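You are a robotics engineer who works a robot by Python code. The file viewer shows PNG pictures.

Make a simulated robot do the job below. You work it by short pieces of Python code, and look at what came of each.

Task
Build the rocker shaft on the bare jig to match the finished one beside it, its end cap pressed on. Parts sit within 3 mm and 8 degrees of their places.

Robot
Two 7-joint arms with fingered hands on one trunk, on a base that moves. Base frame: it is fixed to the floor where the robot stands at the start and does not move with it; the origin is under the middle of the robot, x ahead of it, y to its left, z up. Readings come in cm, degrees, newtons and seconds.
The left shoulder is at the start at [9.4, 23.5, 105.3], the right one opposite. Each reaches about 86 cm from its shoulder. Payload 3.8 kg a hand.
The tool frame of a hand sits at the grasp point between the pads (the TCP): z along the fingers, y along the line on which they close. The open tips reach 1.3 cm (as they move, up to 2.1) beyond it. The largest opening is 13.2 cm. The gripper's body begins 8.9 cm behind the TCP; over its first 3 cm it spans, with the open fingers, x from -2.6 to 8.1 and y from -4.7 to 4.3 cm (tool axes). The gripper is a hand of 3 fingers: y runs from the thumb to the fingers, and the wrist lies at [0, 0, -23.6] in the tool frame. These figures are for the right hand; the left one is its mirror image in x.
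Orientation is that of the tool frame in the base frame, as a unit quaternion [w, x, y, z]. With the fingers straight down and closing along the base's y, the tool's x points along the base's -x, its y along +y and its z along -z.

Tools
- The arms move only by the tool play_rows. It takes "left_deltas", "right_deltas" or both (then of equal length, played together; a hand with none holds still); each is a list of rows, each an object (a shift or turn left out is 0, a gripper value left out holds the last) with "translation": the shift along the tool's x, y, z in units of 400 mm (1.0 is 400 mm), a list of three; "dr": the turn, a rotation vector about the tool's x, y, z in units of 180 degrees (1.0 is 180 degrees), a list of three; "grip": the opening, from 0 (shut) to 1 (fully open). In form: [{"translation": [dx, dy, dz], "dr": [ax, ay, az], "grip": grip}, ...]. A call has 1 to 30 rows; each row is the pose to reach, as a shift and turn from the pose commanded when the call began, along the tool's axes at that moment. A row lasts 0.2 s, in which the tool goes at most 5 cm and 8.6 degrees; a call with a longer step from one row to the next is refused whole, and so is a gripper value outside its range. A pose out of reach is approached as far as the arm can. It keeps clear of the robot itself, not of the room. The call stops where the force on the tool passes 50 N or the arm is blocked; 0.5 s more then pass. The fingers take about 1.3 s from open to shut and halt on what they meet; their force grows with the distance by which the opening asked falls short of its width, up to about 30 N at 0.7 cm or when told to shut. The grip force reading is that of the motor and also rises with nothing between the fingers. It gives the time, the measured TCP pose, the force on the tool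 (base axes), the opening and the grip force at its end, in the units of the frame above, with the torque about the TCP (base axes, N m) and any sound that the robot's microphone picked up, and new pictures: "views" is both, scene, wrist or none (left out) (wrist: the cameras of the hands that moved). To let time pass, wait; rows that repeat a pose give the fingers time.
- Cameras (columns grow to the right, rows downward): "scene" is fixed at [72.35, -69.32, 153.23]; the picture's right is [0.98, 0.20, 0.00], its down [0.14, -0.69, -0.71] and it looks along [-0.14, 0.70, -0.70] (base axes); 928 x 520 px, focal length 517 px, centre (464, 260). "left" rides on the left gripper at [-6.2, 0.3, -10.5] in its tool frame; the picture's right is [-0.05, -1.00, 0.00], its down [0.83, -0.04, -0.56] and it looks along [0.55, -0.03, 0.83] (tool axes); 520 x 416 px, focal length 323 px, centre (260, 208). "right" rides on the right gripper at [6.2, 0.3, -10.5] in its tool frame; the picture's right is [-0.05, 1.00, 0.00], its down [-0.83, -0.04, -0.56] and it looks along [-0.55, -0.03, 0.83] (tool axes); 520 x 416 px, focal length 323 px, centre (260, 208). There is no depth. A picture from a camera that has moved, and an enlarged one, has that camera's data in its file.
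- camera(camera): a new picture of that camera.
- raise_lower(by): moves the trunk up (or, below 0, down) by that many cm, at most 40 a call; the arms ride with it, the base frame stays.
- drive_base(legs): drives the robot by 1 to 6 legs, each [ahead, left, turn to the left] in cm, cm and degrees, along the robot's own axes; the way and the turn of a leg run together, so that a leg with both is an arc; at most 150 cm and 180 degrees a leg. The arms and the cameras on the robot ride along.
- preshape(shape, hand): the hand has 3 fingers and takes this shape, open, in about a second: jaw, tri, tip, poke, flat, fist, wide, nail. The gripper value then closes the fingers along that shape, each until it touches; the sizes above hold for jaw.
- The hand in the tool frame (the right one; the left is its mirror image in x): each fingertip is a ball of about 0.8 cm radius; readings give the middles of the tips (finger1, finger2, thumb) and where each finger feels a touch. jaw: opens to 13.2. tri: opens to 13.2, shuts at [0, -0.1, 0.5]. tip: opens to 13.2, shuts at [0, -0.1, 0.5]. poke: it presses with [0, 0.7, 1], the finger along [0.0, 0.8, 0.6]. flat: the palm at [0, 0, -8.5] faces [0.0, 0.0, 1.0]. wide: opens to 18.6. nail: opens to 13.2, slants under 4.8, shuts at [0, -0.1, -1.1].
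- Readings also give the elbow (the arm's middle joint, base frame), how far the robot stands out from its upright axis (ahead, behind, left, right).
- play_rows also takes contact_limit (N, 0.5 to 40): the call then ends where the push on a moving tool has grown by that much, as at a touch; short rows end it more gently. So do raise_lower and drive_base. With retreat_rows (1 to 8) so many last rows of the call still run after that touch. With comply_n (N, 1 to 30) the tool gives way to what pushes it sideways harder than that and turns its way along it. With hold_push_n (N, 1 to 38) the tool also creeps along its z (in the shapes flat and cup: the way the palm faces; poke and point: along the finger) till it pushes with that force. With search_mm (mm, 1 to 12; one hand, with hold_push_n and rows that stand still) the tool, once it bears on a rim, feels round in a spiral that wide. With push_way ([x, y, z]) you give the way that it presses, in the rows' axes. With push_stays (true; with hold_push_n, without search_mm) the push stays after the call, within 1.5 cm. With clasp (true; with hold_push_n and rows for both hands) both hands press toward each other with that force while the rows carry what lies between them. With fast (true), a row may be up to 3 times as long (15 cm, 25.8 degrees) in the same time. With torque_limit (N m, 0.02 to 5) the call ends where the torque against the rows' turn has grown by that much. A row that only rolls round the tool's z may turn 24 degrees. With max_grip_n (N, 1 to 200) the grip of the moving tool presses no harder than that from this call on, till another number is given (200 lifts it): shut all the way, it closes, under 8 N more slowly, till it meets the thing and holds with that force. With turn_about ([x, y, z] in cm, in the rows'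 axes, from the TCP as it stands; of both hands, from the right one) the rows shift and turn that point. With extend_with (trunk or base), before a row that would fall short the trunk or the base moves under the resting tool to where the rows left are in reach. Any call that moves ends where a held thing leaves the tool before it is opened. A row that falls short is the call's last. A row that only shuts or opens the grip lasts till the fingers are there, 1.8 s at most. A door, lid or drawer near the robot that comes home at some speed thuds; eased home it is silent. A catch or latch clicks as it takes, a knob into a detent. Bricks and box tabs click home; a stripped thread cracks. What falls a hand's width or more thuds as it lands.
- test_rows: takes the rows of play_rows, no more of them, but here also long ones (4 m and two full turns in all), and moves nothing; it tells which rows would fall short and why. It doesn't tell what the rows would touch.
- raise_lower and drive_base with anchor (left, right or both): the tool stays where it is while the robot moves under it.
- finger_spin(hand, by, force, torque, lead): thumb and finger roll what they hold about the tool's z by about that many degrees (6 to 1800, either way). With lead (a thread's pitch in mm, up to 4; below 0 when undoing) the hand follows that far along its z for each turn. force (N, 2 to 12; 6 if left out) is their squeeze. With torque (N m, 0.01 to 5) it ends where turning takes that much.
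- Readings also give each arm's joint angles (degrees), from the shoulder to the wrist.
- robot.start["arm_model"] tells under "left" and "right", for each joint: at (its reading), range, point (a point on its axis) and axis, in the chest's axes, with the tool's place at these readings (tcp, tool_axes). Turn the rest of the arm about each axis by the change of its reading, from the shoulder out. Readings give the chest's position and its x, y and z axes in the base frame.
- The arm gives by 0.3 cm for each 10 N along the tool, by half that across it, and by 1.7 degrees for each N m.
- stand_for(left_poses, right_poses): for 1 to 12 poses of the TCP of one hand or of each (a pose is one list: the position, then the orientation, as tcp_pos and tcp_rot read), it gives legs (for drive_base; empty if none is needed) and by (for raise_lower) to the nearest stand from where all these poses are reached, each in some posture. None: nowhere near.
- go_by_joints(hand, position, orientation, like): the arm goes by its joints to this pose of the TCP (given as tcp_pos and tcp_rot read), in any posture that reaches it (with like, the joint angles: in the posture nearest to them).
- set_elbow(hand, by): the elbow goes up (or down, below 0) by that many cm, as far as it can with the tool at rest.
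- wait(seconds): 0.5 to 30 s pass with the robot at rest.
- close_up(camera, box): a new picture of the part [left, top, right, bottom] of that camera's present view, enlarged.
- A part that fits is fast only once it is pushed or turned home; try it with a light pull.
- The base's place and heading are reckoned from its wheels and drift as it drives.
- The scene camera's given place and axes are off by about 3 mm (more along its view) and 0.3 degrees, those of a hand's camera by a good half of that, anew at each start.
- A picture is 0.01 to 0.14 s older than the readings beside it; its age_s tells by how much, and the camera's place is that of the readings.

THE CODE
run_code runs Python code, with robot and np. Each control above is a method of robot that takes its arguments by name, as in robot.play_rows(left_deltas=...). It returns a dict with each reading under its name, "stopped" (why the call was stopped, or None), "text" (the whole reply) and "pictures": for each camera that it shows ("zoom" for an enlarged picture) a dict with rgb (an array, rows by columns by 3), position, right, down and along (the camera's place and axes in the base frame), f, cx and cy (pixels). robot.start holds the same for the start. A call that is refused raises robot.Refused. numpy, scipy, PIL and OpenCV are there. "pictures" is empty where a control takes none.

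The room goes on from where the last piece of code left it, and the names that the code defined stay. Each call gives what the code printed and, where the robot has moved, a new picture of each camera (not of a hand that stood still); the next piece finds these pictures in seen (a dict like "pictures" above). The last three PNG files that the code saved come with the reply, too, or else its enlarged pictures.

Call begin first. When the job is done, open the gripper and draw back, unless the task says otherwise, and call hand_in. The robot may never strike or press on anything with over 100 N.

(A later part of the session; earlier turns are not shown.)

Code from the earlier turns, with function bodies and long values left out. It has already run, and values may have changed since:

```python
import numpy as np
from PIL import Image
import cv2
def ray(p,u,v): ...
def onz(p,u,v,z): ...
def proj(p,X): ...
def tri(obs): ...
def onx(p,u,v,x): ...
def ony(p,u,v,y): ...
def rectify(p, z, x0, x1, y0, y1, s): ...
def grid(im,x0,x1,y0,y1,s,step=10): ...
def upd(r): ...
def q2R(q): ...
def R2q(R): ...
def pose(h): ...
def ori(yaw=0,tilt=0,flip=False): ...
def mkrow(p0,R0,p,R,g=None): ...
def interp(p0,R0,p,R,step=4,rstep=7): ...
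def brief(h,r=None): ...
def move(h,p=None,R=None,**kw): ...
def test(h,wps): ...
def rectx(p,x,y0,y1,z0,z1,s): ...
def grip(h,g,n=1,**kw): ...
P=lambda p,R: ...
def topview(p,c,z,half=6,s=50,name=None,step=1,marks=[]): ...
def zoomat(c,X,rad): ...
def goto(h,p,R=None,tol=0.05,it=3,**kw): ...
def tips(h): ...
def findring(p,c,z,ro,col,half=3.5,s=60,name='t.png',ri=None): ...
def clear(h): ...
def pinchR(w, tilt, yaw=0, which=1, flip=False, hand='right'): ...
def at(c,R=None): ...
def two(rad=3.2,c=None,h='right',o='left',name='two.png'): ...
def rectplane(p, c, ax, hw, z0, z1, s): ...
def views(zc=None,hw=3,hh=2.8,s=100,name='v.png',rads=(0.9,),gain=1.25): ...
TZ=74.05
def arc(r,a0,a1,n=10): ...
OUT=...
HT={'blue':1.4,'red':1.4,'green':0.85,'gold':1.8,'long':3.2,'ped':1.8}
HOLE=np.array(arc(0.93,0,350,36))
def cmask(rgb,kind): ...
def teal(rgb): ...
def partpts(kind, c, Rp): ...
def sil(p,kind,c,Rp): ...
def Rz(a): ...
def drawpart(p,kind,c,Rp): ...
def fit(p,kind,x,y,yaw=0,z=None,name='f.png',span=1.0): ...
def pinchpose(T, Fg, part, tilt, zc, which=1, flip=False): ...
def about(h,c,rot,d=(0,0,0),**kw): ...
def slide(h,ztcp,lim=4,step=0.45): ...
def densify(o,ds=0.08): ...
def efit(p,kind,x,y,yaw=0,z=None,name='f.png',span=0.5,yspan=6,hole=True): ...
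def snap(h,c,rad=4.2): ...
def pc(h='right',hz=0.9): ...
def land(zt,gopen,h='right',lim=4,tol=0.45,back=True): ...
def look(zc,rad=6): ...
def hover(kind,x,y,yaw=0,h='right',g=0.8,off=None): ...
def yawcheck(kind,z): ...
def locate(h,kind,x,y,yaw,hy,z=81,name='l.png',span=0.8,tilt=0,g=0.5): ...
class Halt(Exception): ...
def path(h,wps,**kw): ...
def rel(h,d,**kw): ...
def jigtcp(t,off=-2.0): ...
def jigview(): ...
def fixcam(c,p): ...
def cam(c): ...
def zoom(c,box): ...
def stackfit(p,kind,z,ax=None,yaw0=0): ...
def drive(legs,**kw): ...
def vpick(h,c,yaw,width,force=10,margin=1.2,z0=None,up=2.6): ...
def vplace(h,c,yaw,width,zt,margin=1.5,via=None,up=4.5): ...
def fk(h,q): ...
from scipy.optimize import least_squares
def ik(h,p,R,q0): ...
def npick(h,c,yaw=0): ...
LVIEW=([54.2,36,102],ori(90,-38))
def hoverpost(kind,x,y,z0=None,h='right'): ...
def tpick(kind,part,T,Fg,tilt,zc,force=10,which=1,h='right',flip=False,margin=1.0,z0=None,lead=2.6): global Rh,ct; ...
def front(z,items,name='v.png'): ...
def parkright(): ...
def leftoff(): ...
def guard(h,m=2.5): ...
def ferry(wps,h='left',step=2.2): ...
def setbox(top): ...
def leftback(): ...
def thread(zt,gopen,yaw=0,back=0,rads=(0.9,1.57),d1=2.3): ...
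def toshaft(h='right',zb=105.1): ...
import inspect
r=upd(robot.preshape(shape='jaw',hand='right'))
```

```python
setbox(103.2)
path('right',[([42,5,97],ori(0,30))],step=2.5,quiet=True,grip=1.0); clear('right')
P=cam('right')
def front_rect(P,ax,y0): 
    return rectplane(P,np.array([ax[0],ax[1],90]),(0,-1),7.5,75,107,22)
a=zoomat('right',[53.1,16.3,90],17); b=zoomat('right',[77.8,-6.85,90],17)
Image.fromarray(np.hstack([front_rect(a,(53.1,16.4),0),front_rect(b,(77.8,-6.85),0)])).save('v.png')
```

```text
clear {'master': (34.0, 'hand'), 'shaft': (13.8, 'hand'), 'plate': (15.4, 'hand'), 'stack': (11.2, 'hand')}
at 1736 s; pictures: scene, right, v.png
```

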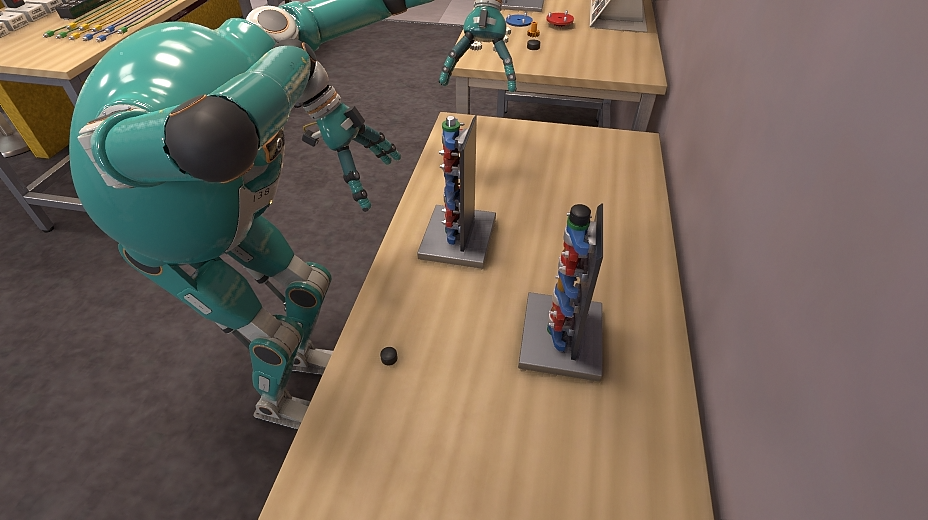

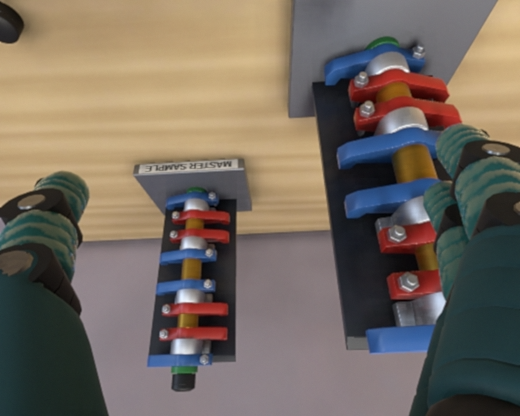

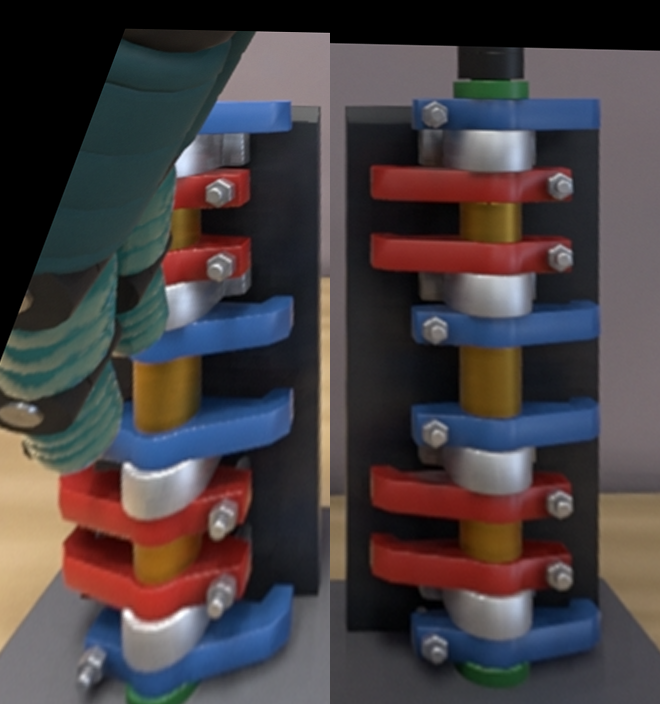

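```python
path('right',[([45,-10,90],ori(0,15))],step=3,quiet=True,grip=0.5)
move('right',[46.8,-18,81],ori(0,10),quiet=True); brief('right')
Pz=zoomat('right',[48.3,-18,75],3.5)
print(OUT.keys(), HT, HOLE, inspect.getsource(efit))
```

```text
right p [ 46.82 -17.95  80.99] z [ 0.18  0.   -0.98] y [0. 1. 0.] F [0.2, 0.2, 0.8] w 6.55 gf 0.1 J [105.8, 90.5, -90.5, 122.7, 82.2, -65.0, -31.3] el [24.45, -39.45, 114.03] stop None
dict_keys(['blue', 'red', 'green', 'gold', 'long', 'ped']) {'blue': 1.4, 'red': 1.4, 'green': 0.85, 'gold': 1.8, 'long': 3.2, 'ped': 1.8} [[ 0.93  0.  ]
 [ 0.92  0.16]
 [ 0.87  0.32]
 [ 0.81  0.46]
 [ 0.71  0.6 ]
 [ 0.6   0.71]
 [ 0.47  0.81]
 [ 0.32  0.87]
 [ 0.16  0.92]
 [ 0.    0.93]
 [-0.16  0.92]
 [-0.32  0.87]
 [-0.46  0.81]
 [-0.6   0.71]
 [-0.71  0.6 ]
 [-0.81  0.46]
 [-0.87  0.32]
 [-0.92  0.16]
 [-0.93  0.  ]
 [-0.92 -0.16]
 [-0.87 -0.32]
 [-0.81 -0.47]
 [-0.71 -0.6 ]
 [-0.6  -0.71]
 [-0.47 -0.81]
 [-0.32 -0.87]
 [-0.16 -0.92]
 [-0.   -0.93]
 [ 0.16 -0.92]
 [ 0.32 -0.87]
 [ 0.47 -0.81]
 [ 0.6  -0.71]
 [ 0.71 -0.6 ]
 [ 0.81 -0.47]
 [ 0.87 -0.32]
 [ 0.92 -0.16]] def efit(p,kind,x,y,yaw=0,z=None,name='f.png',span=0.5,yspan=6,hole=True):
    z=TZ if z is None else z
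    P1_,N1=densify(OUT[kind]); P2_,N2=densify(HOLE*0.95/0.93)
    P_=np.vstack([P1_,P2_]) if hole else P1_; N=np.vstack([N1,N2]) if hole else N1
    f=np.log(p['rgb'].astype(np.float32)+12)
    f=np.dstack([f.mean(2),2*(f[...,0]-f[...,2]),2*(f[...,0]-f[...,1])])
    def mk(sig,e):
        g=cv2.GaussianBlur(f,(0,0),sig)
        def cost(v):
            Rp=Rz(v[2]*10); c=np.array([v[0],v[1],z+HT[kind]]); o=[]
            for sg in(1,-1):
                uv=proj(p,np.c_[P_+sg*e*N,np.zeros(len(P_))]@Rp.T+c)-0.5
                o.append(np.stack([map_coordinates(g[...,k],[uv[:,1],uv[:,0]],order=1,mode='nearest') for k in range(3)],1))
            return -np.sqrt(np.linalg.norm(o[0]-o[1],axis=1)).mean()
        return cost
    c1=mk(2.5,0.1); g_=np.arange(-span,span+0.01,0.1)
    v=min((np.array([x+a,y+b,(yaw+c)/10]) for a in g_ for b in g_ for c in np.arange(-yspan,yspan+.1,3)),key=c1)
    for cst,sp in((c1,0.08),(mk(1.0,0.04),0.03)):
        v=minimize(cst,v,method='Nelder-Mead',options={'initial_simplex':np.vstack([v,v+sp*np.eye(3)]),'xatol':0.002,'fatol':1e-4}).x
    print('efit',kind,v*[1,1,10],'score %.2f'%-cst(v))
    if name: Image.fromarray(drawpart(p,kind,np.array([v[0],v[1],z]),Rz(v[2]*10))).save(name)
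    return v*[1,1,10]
at 1739 s; pictures: scene, right, 1947_zoom.png
```

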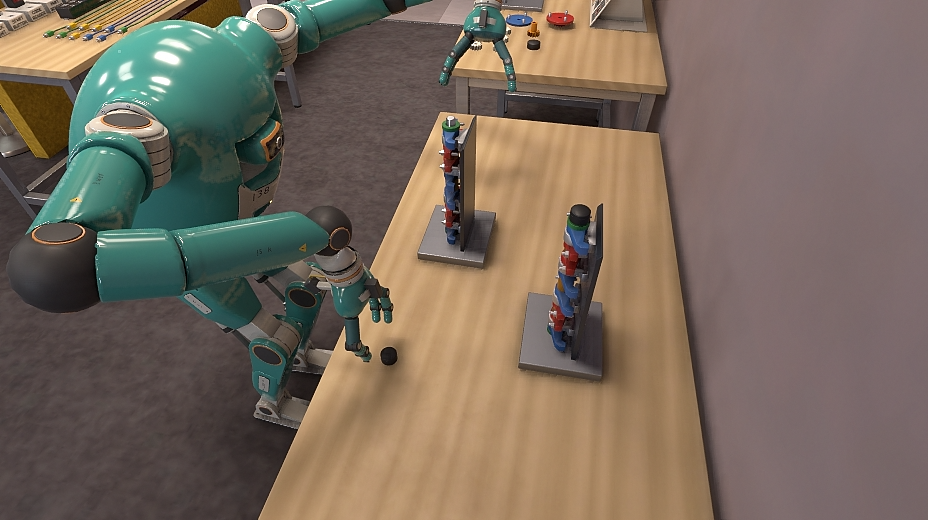

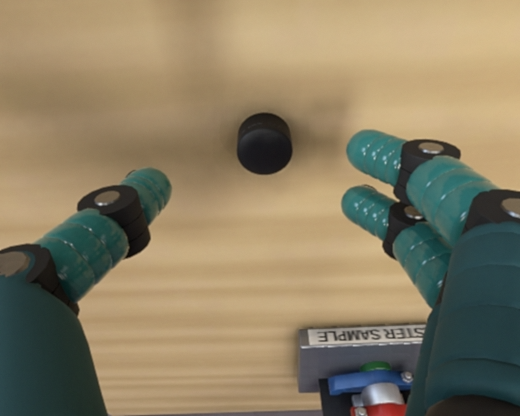

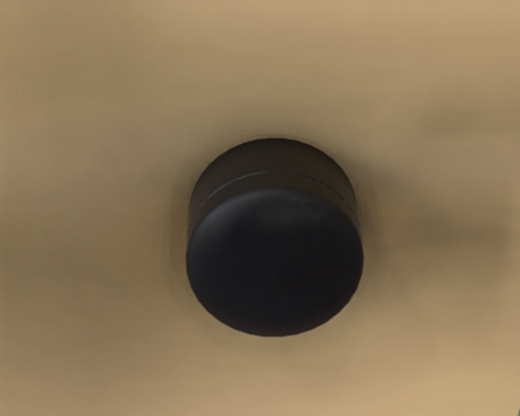

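```python
th=np.linspace(0,2*np.pi,60)
def cylsil(P,x,y,z,r,h):
    pts=np.vstack([np.c_[x+r*np.cos(th),y+r*np.sin(th),np.full(60,zz)] for zz in (z,z+h)])
    return cv2.convexHull(proj(P,pts).astype(np.float32))
M=(Pz['rgb'].astype(int).max(2)<62).astype(np.uint8); M=cv2.morphologyEx(M,cv2.MORPH_CLOSE,np.ones((9,9)))
cn=max(cv2.findContours(M,cv2.RETR_EXTERNAL,cv2.CHAIN_APPROX_NONE)[0],key=len)[::6,0].astype(float)+0.5
def res(v):
    H=cylsil(Pz,v[0],v[1],TZ,v[2],v[3]); return np.array([cv2.pointPolygonTest(H,(float(a),float(b)),True) for a,b in cn])
s=least_squares(res,[48.3,-18,1.4,1.9],diff_step=1e-3,x_scale=0.1); CAP=s.x; print(CAP,np.abs(s.fun).mean())
im=Pz['rgb'].copy(); cv2.polylines(im,[cylsil(Pz,CAP[0],CAP[1],TZ,CAP[2],CAP[3]).astype(np.int32)],True,(255,255,0),1); Image.fromarray(im).save('a.png')
```

```text
[ 49.01 -17.8    1.48   1.64] 0.36980505168144795
at 1739 s; pictures: a.png
```

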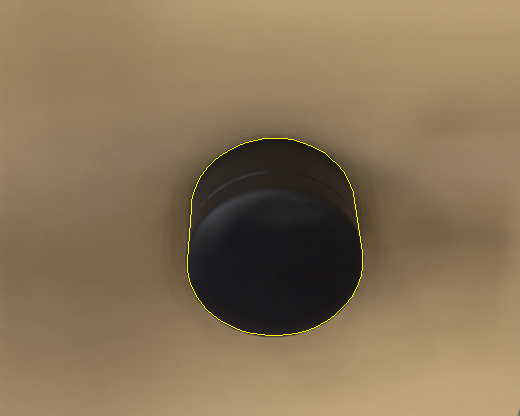

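```python
h='right'; R=ori(0,0); p=np.array([CAP[0],CAP[1]+0.1,TZ+1.4]); g=4.2/13.2
move(h,p+[0,0,4],R,grip=g,step=3,quiet=True); grip(h,g)
goto(h,p+[0,0,1.2],R,step=1.5,it=2)
for i in range(3):
    r=rel(h,[0,0,p[2]-0.45-pose(h)[0][2]],step=0.12,contact_limit=3.5)
    if pose(h)[0][2]<p[2]+0.35: break
else: raise Halt('blocked')
rel(h,[0,0,0.2],step=0.1)
r=grip(h,0.02,max_grip_n=14); r=upd(robot.wait(seconds=1.0)); print(r[h+'_grip_width'],r[h+'_grasp_force'],r.get(h+'_touch'))
pzc=pose(h)[0].copy(); A=zoomat(h,pzc-[0,0,0.6],3.5)
rel(h,[0,0,1.0],step=0.15); r=upd(robot.wait(seconds=1.5)); print(r[h+'_grip_width'],r[h+'_grasp_force'],r.get(h+'_touch'))
A1=zoomat(h,pose(h)[0]-[0,0,0.6],3.5); Image.fromarray(np.hstack([A['rgb'],A1['rgb']])).save('pk.png'); print(pzc)
```

```text
right p [ 49.13 -17.79  76.6 ] z [ 0.  0. -1.] y [0. 1. 0.] F [-0.3, 0.4, 0.2] w 4.06 gf 0.1 J [103.7, 80.9, -91.1, 107.3, 91.4, -68.1, -40.7] el [28.75, -36.97, 111.15] stop None
right p [ 49.14 -17.78  75.4 ] moved [ 0.01  0.01 -1.2 ] turn [0. 0. 0.] F [0.0, 0.2, 0.8] w 4.11 gf 0.1 | stopped in row 12 (right hand): the force on the tool changed by as mu
right p [ 49.04 -17.78  75.61] moved [-0.1   0.    0.21] turn [0. 0. 0.] F [-0.3, -0.4, -0.1] w 4.12 gf 0.1 | 
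2.03 12.4 [[0.85, 1.58, 0.5], [-0.71, 1.35, 0.39], [0.12, -1.31, 0.3]]
right p [ 49.1  -17.84  76.59] moved [ 0.06 -0.06  1.  ] turn [0. 0. 0.] F [1.2, -0.1, 0.4] w 2.04 gf 14.0 | 
2.04 14.1 [[0.86, 1.6, 0.5], [-0.71, 1.22, 0.38], [0.05, -1.25, 0.33]]
[ 49.04 -17.78  75.59]
at 1752 s; pictures: scene, right, pk.png
```

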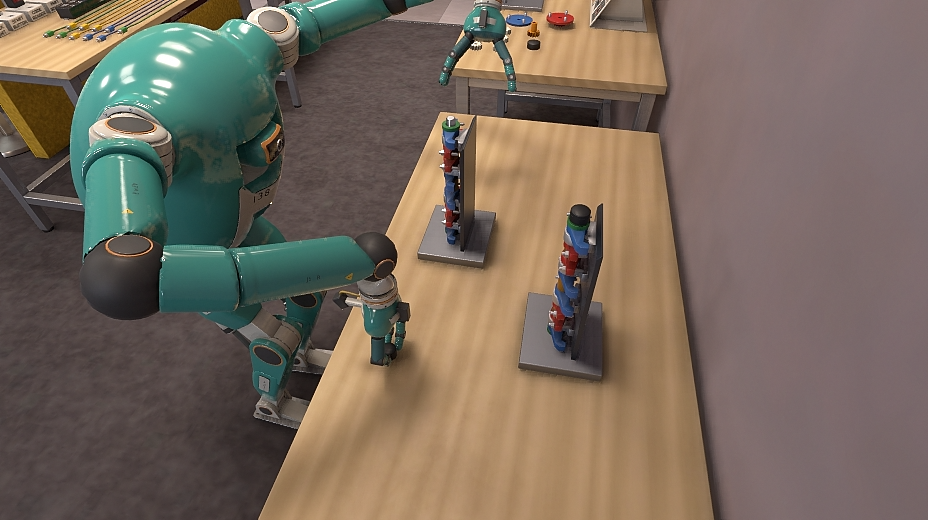

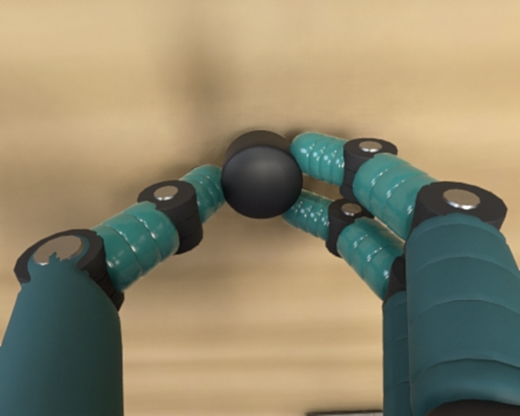

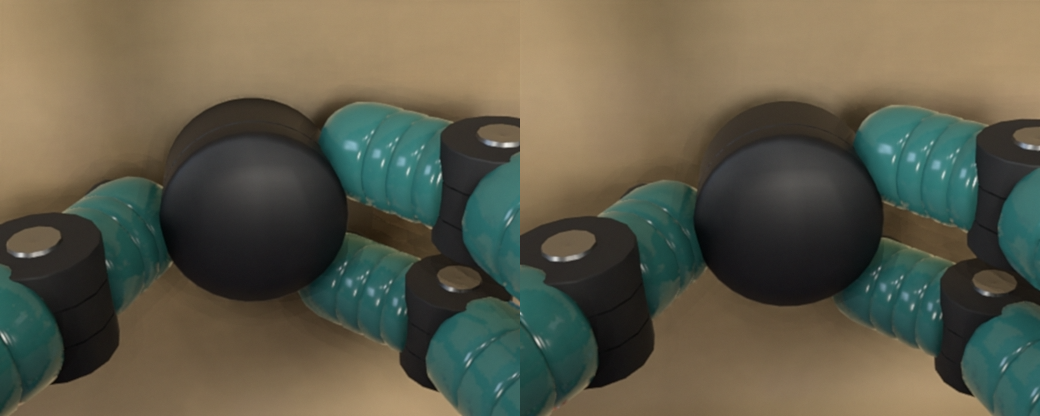

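```python
AX=np.array([53.03,16.42]); SH=np.array([52.75,16.4,104.35])
Rh=ori(0,0); ct=Rh.T@np.array([-0.1,0.2,-1.55])
toshaft(zb=105.0)
ps=views(zc=105,hw=3.6,hh=3,s=85,rads=(0.9,1.48),gain=1.5); print(pc(hz=0)); brief('right')
```

```text
right p [ 53.13  16.33 106.61] z [-0.01  0.   -1.  ] y [-0.01  1.    0.  ] F [0.3, -0.3, 0.3] w 2.07 gf 14.1 J [141.2, 30.1, -79.5, 59.6, 112.9, -102.4, -27.7] el [37.72, -8.09, 122.8] stop None
[[0.9, 1.56, 0.47], [-0.73, 1.09, 0.38], [0.1, -1.23, 0.31]]
[ 53.02  16.53 105.06]
right p [ 53.13  16.33 106.61] z [-0.01  0.   -1.  ] y [-0.01  1.    0.  ] F [0.3, -0.3, 0.3] w 2.07 gf 14.1 J [141.2, 30.1, -79.5, 59.6, 112.9, -102.4, -27.7] el [37.72, -8.09, 122.8] stop None
at 1763 s; pictures: scene, right, v.png
```

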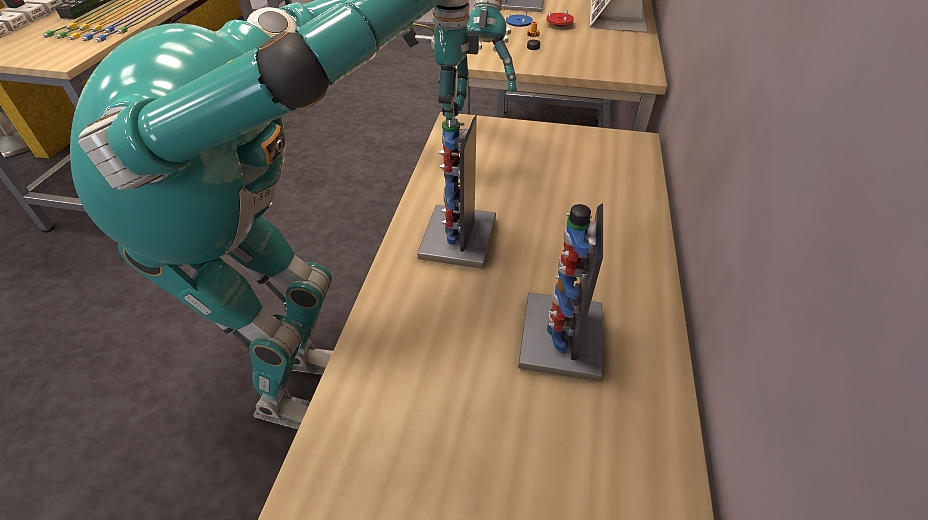

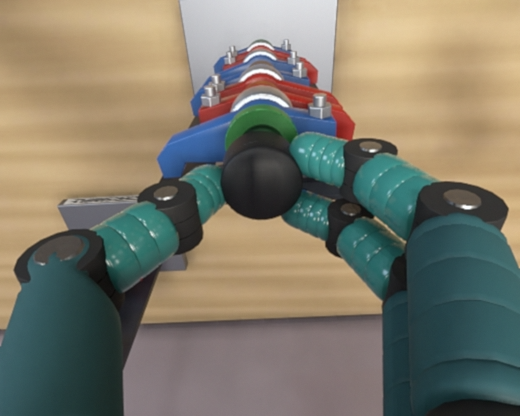

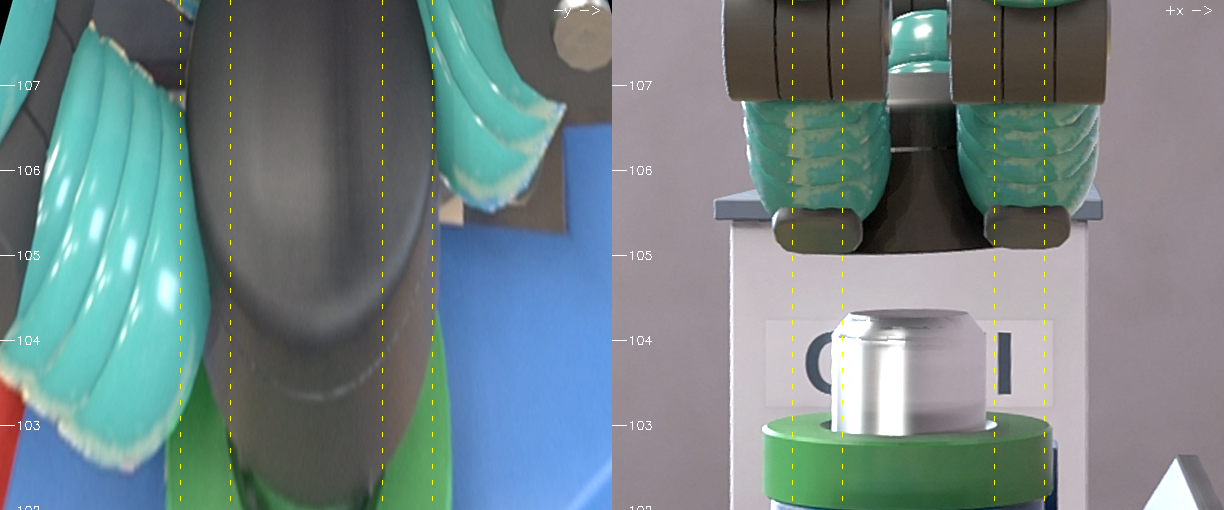

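```python
LVIEW2=([53.0,33,96],ori(90,-55))
print(test('left',[LVIEW2]))
move('left',*LVIEW2,step=1.5,quiet=True); guard('left'); brief('left')
ps=views(zc=105,hw=3.6,hh=3,s=85,rads=(0.9,1.48),gain=1.7)
```

```text
every row is in reach
left fingertips at the last pose, as now bent (base frame): [[45.5, 33.3, 94.8], [45.5, 31.9, 96.8], [60.4, 32.7, 95.8]]
  clear {'master': (42.6, 'hand'), 'shaft': (19.2, 'hand'), 'plate': (14.1, 'hand'), 'stack': (14.9, 'hand')}
left p [52.8  32.99 96.02] z [ 0.   -0.82 -0.57] y [-1. -0. -0.] F [1.0, 0.4, 0.1] w 13.07 gf 0.1 J [74.1, 81.4, -36.0, 91.5, -43.4, 72.8, 23.3] el [25.02, 63.13, 105.43] stop None
at 1765 s; pictures: scene, left, v.png
```

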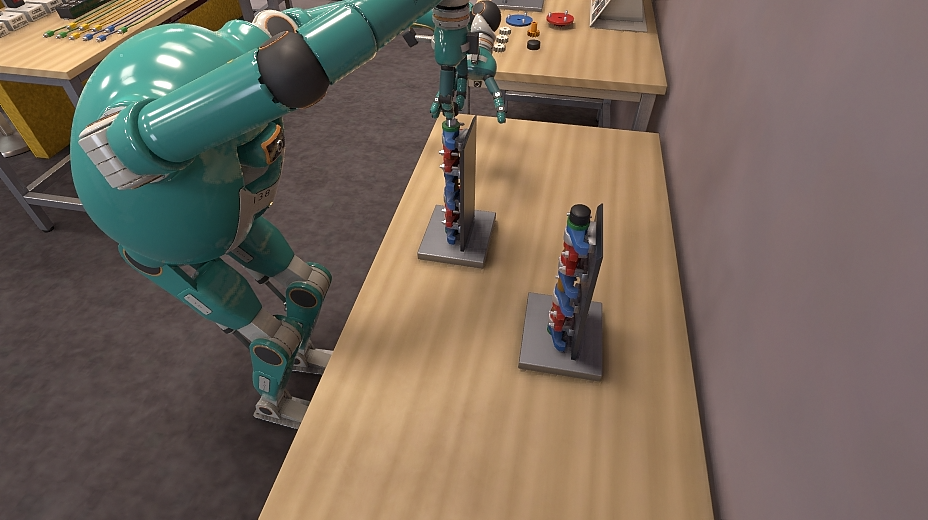

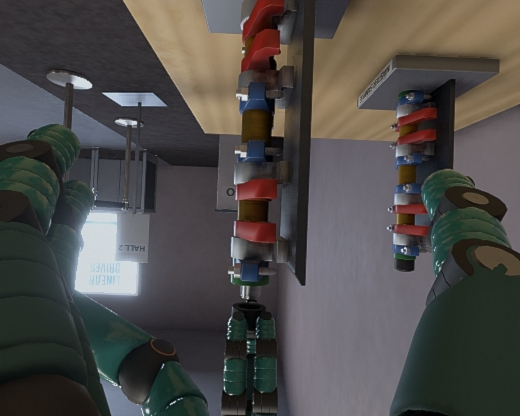

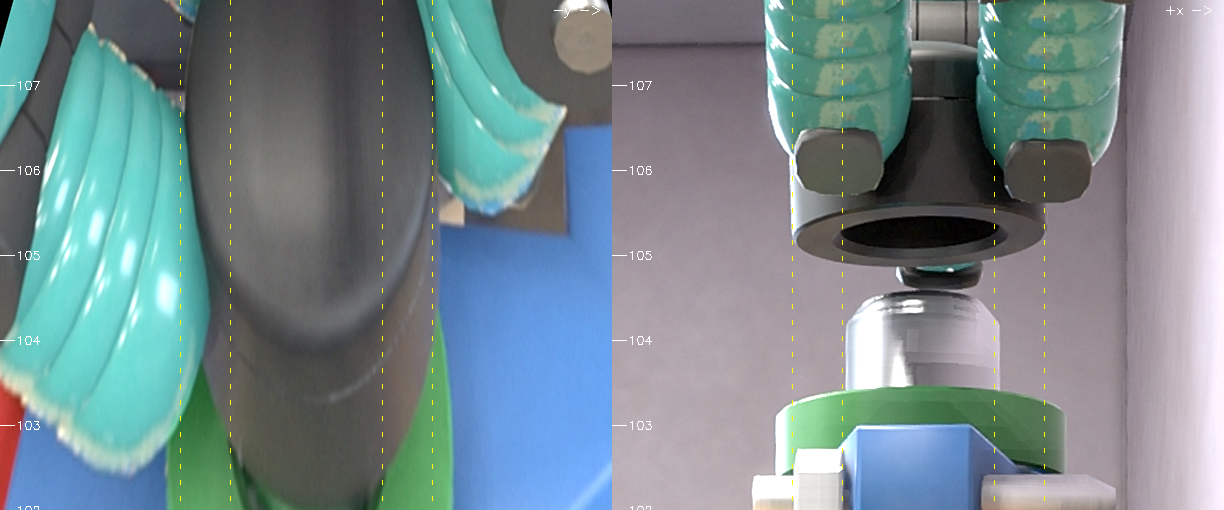

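```python
about('right',pc(hz=0),[0,2.0,0],d=[0.02,0,0],step=0.1)
def capview(zc=104.8,hw=2.2,hh=1.8,s=200,name='v.png'):
    c=np.array([SH[0],SH[1],zc]); p=zoomat('left',c,hw*1.05)
    im=rectplane(p,c,(1,0),hw,zc-hh,zc+hh,s); im=np.clip(255*(im/255.)**0.6*1.25,0,255).astype(np.uint8)
    for z in np.arange(np.ceil(zc-hh),zc+hh,0.5):
        y=int(round((zc+hh-z)*s)); cv2.line(im,(0,y),(14,y),(255,255,0),1); cv2.putText(im,'%g'%z,(16,y+4),0,0.4,(255,255,0),1)
    Image.fromarray(im).save(name); print('cam',p['position']); return p
Pl=capview()
Pr=zoomat('right',[AX[0],AX[1],104.5],3); Image.fromarray(np.clip(255*(Pr['rgb']/255.)**0.7,0,255).astype(np.uint8)[::-1,::-1]).save('a.png')
```

```text
right p [ 53.18  16.3  106.56] moved [ 0.06 -0.04 -0.05] turn [-0.12  1.83  0.  ] F [1.7, 0.1, 0.4] w 2.07 gf 14.2 | 
cam [52.46 45.1  97.07]
at 1765 s; pictures: scene, v.png, a.png
```

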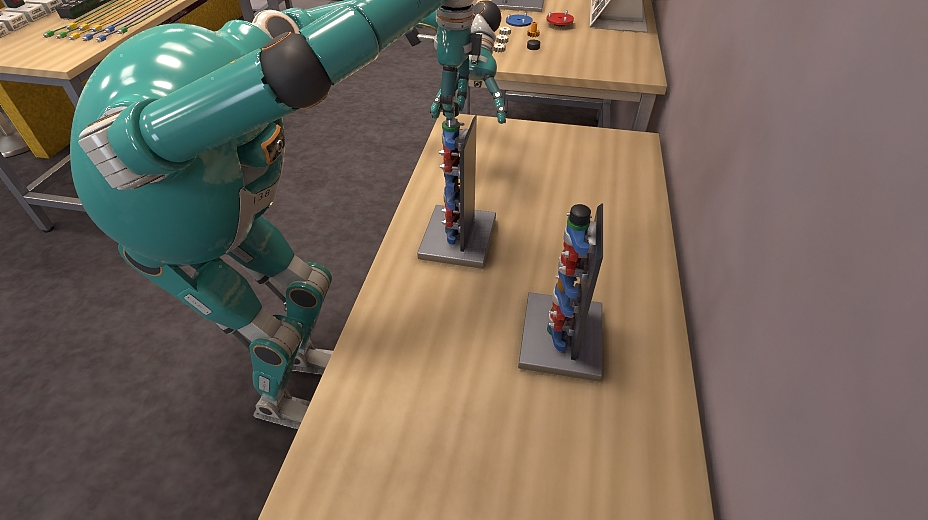

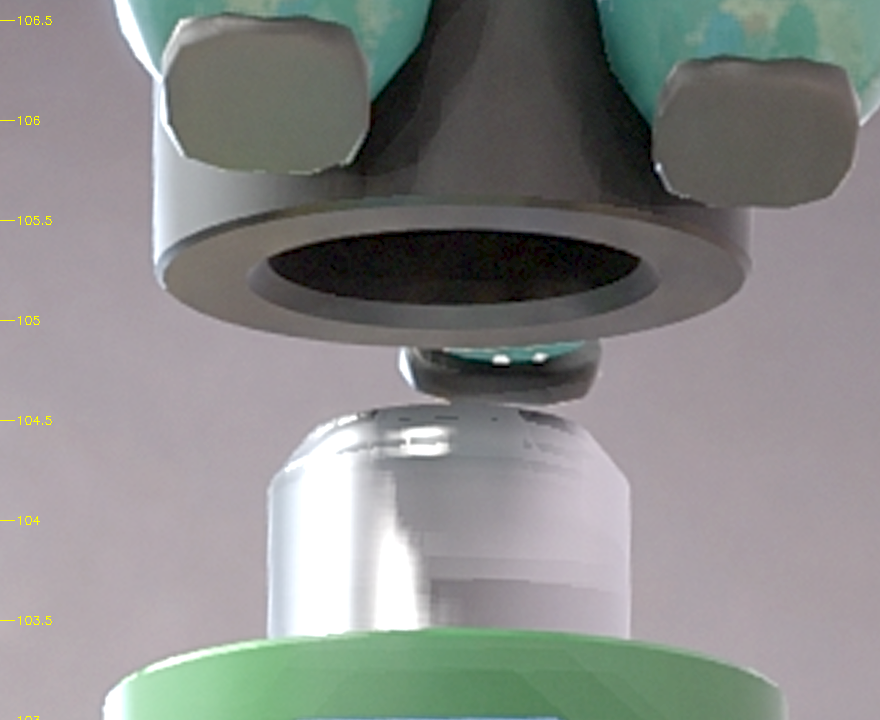

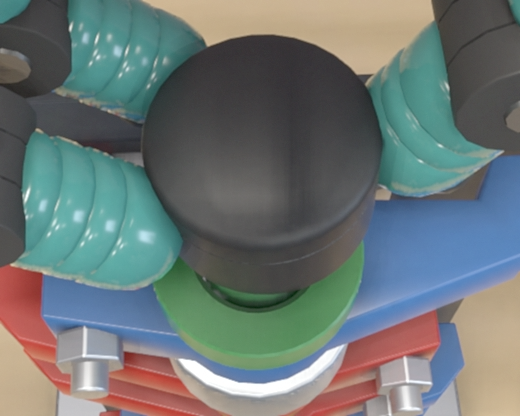

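```python
about('right',pc(hz=0),[2.0,0.3,0],d=[0,0.04,-0.2],step=0.1)
Pl=capview(name='v0.png')
r=rel('right',[0,0,-1.9],step=0.1,contact_limit=4); print(r.get('right_touch'), r['text'][-400:]); print(pc(hz=0))
Pl=capview(zc=104.3)
```

```text
right p [ 53.35  16.21 106.42] moved [ 0.17 -0.09 -0.14] turn [ 2.05  0.58 -0.27] F [-0.2, 0.2, -0.5] w 2.07 gf 14.1 | 
cam [52.47 45.09 97.08]
right p [ 53.21  16.21 104.57] moved [-0.14  0.   -1.85] turn [ 0.   -0.    0.11] F [-0.6, 3.7, 2.7] w 2.11 gf 13.6 | 
[[0.93, 1.6, 0.44], [-0.71, 1.33, 0.46], [0.07, -1.16, 0.24]] [138.0, 31.2, -78.3, 61.2, 113.2, -100.6, -27.6]
right_elbow: [38.5, -8.97, 121.57]
right joints allow a turn about the tool's z of: [220.0, -140.0]
trunk travel left (down, up): [-37.5, 10.6]
robot x, y, heading: [0.11, 12.22, -0.0]
stands out: [61.4, 28.0, 58.3, 29.8]
chest position: [4.11, 11.96, 107.32]
chest axes: [[0.8921, -0.0013, -0.4519], [0.0014, 1.0, -0.0003], [0.4519, -0.0004, 0.8921]]
[ 53.03  16.46 103.03]
cam [52.44 45.13 97.07]
at 1770 s; pictures: scene, right, v0.png, v.png
```

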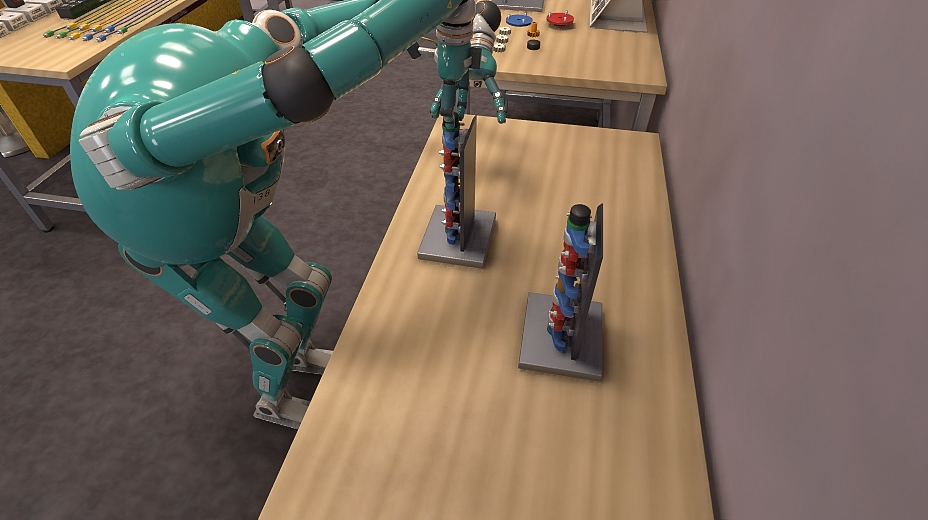

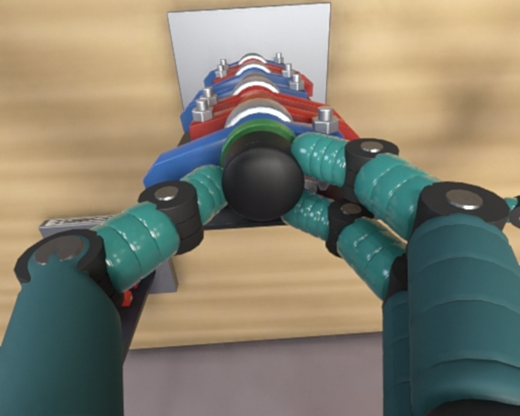

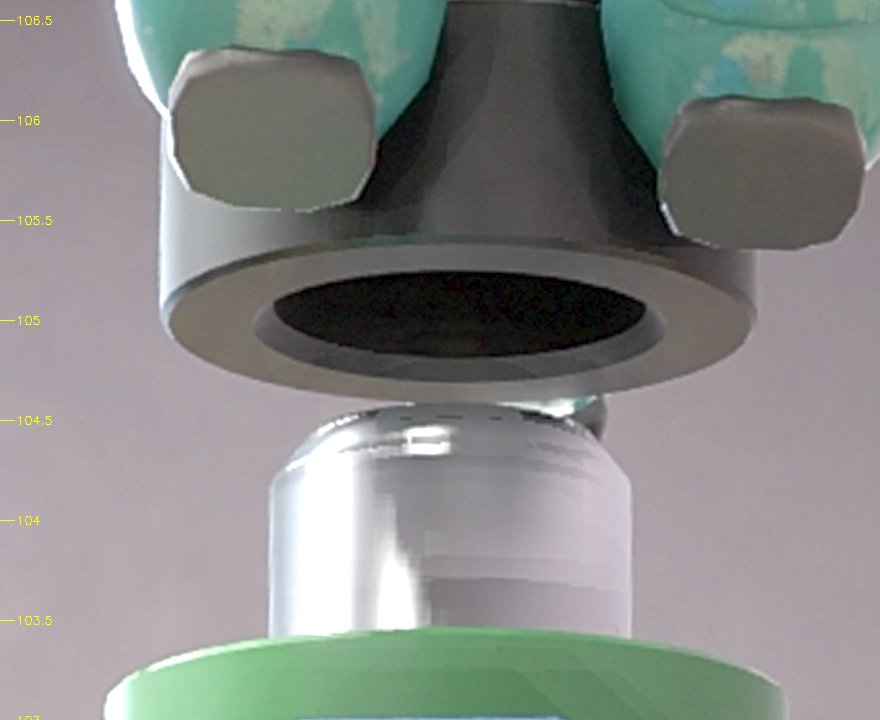

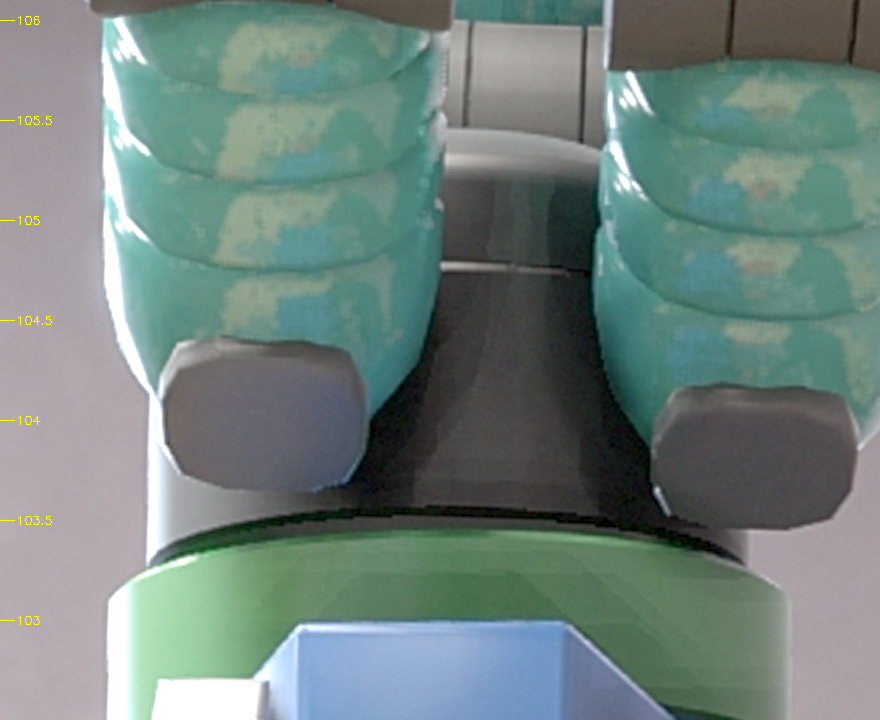

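```python
print(r['text'][:700])
rel('right',[0,0.07,0],step=0.1)
r=upd(robot.wait(seconds=1)); print(r.get('right_mean force'), pose('right')[0])
r=upd(robot.play_rows(right_deltas=[{}]*15,hold_push_n=12,max_grip_n=22))
def snd(r): return [l for l in r['text'].split('\n') if any(w in l.lower() for w in('sound','click','heard','thud','stopped','push'))]
print(snd(r), r.get('right_mean force'), r['right_wrist_force'], pose('right')[0], r['right_grasp_force'], r.get('right_touch'))
Pl=capview(zc=104.3)
```

```text
time: 1770.3
left_tcp_pos: [52.8, 33.02, 96.0]
left_tcp_rot: [0.326, 0.627, -0.627, 0.327]
left_wrist_force: [0.4, -0.1, 0.8]
left_torque: [0.0, 0.02, -0.01]
left_grip_width: 13.07
left_grasp_force: 0.0
left_shape: jaw
left_fingertips: [[-1.22, 7.37, 0.44], [1.16, 7.4, 0.5], [-0.03, -7.47, 0.46]]
left_joint angles: [74.2, 81.3, -36.1, 91.4, -43.5, 72.8, 23.4]
left_elbow: [25.02, 63.13, 105.43]
right_tcp_pos: [53.21, 16.21, 104.57]
right_tcp_rot: [-0.024, -0.003, 1.0, 0.018]
right_wrist_force: [-0.6, 3.7, 2.7]
right_torque: [0.07, 0.01, 0.0]
right_grip_width: 2.11
right_grasp_force: 13.6
right_shape: jaw
right_fingertips: [[1.23, 2.07, 0.55], [-1.22, 1.58, 0.54], [-0.02, -1.78, 0.43]]
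right_t
right p [ 53.24  16.23 104.56] moved [ 0.03  0.02 -0.01] turn [0. 0. 0.] F [-1.4, 1.0, 3.4] w 2.11 gf 14.3 | 
[-1.99, 1.05, 2.78] [ 53.24  16.23 104.56]
['heard: snap'] [-1.4, -0.49, 10.88] [-0.4, -0.5, 11.6] [ 53.13  16.27 104.37] 21.8 [[0.9, 1.65, 0.37], [-0.65, 1.13, 0.43], [0.03, -1.19, 0.29]]
cam [52.26 45.06 97.03]
at 1775 s; pictures: scene, v.png
```

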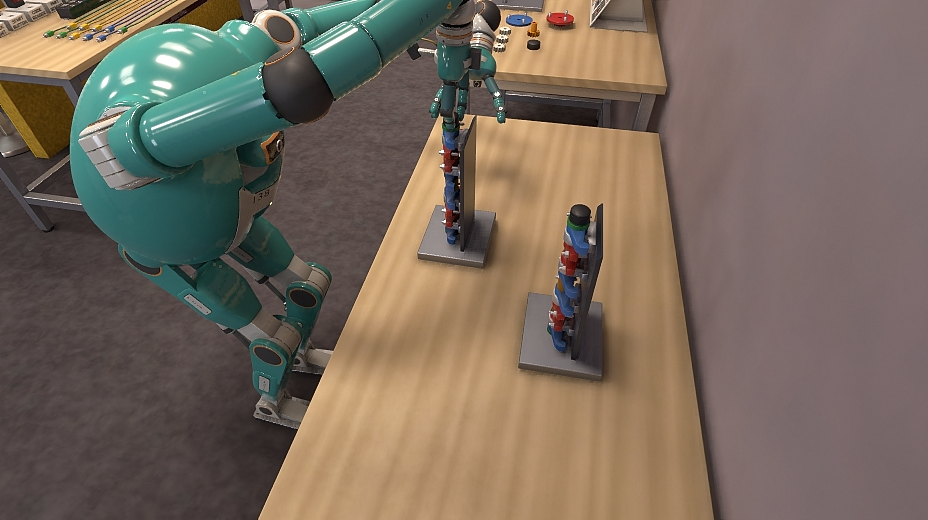

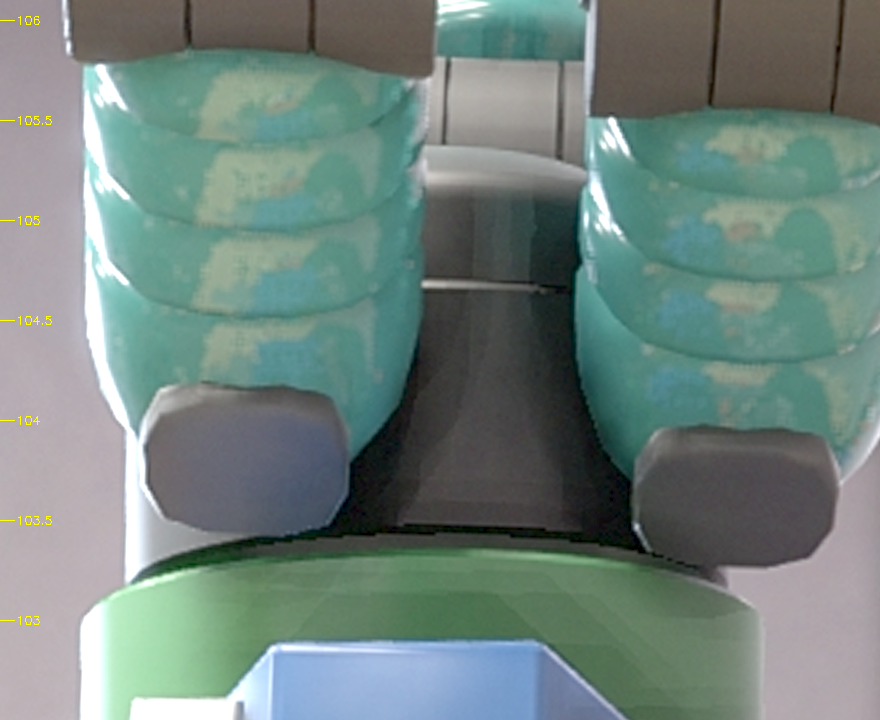

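```python
for i in range(8):
    r=rel('right',[0,0,0.1],step=0.05,quiet=True); r=upd(robot.wait(seconds=0.6))
    F=r.get('right_mean force'); print(pose('right')[0],F,snd(r))
    if F[2]<-3.5: break
Pl=capview(zc=104.3)
```

```text
[ 53.12  16.26 104.38] [-0.29, 1.14, 9.76] []
[ 53.12  16.28 104.39] [-2.48, -0.37, 7.81] []
[ 53.12  16.28 104.39] [-2.3, -0.49, 7.87] []
[ 53.13  16.28 104.4 ] [-2.32, -1.12, 6.16] []
[ 53.12  16.27 104.42] [-0.58, 1.46, 3.9] []
[ 53.25  16.37 104.48] [-2.19, -0.4, 2.14] []
[ 53.26  16.37 104.49] [-3.09, 1.49, 0.64] []
[ 53.26  16.37 104.51] [-3.09, 1.87, -1.63] []
cam [52.39 45.06 97.05]
at 1784 s; pictures: scene, v.png
```

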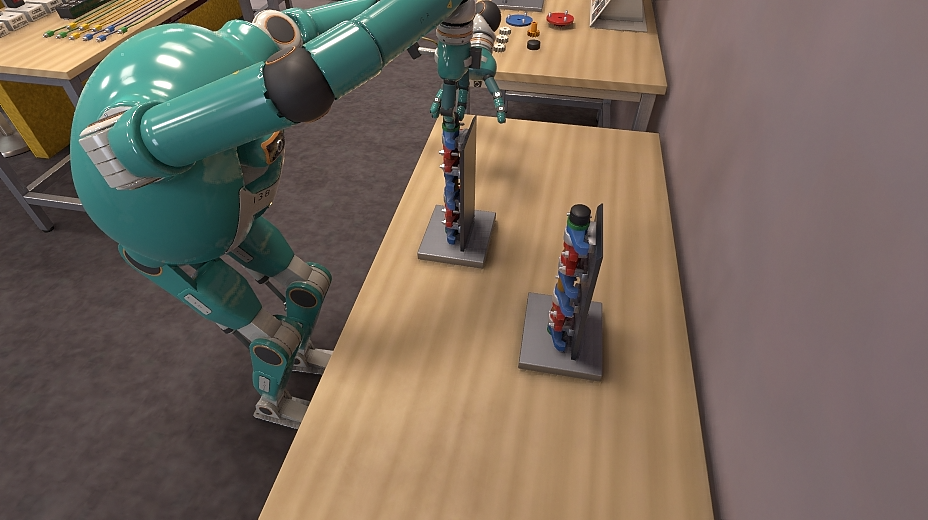

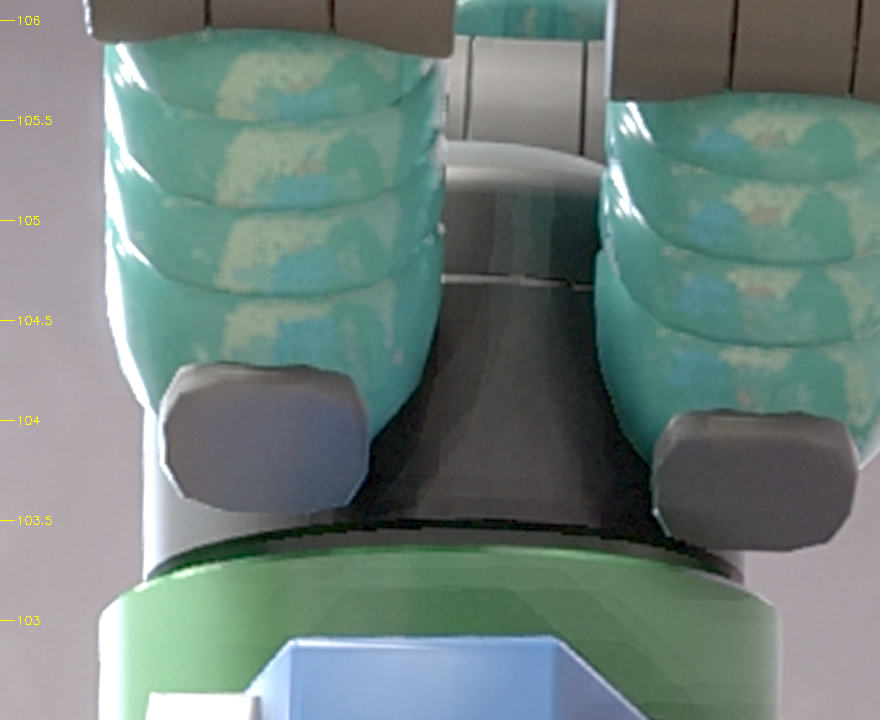

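```python
r=rel('right',[-0.08,0.04,0.1],step=0.05,quiet=True); r=upd(robot.wait(seconds=0.8)); print(pose('right')[0],r.get('right_mean force'),snd(r))
Pl=capview(zc=104.3,name='v0.png')
r=rel('right',[0,0,-0.15],step=0.05,quiet=True); r=upd(robot.wait(seconds=0.6)); print(pose('right')[0],r.get('right_mean force'),snd(r))
r=grip('right',0.4,max_grip_n=10); print(r.get('right_touch'),snd(r))
r=rel('right',[0,0,1.5],step=0.3,contact_limit=5); r=rel('right',[0,0,3.5],step=1)
rel('right',[-8,0,0],step=2)
move('left',*LVIEW,step=1.5,quiet=True); guard('left')
front(102,[('blue',100.9),('green',102.3)])
Pl=capview(zc=103.8,name='a.png')
```

```text
[ 53.14  16.39 104.5 ] [-1.38, 0.77, -5.24] []
cam [52.43 45.08 97.02]
[ 53.14  16.39 104.46] [-0.98, 0.39, -1.65] []
None []
right p [ 53.16  16.19 105.94] moved [ 0.02 -0.19  1.46] turn [0. 0. 0.] F [0.1, 0.3, 0.2] w 5.26 gf 0.0 | 
right p [ 53.24  16.4  109.69] moved [0.08 0.21 3.75] turn [ 0.12 -0.    0.11] F [-0.4, 0.3, 1.3] w 5.26 gf 0.0 | 
right p [ 45.24  16.34 109.45] moved [-8.   -0.06 -0.24] turn [-0.11 -0.11  0.  ] F [0.2, -0.4, -0.2] w 5.26 gf 0.0 | 
  clear {'master': (43.2, 'hand'), 'shaft': (20.9, 'hand'), 'plate': (16.5, 'hand'), 'stack': (17.0, 'hand')}
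blue bottom [ 53.03  16.31 100.93] yaw 0.9
green bottom [ 53.03  16.3  102.26] yaw 1.3
cam [ 53.82  47.42 106.43]
at 1795 s; pictures: scene, right, left, v0.png, v.png, a.png
```

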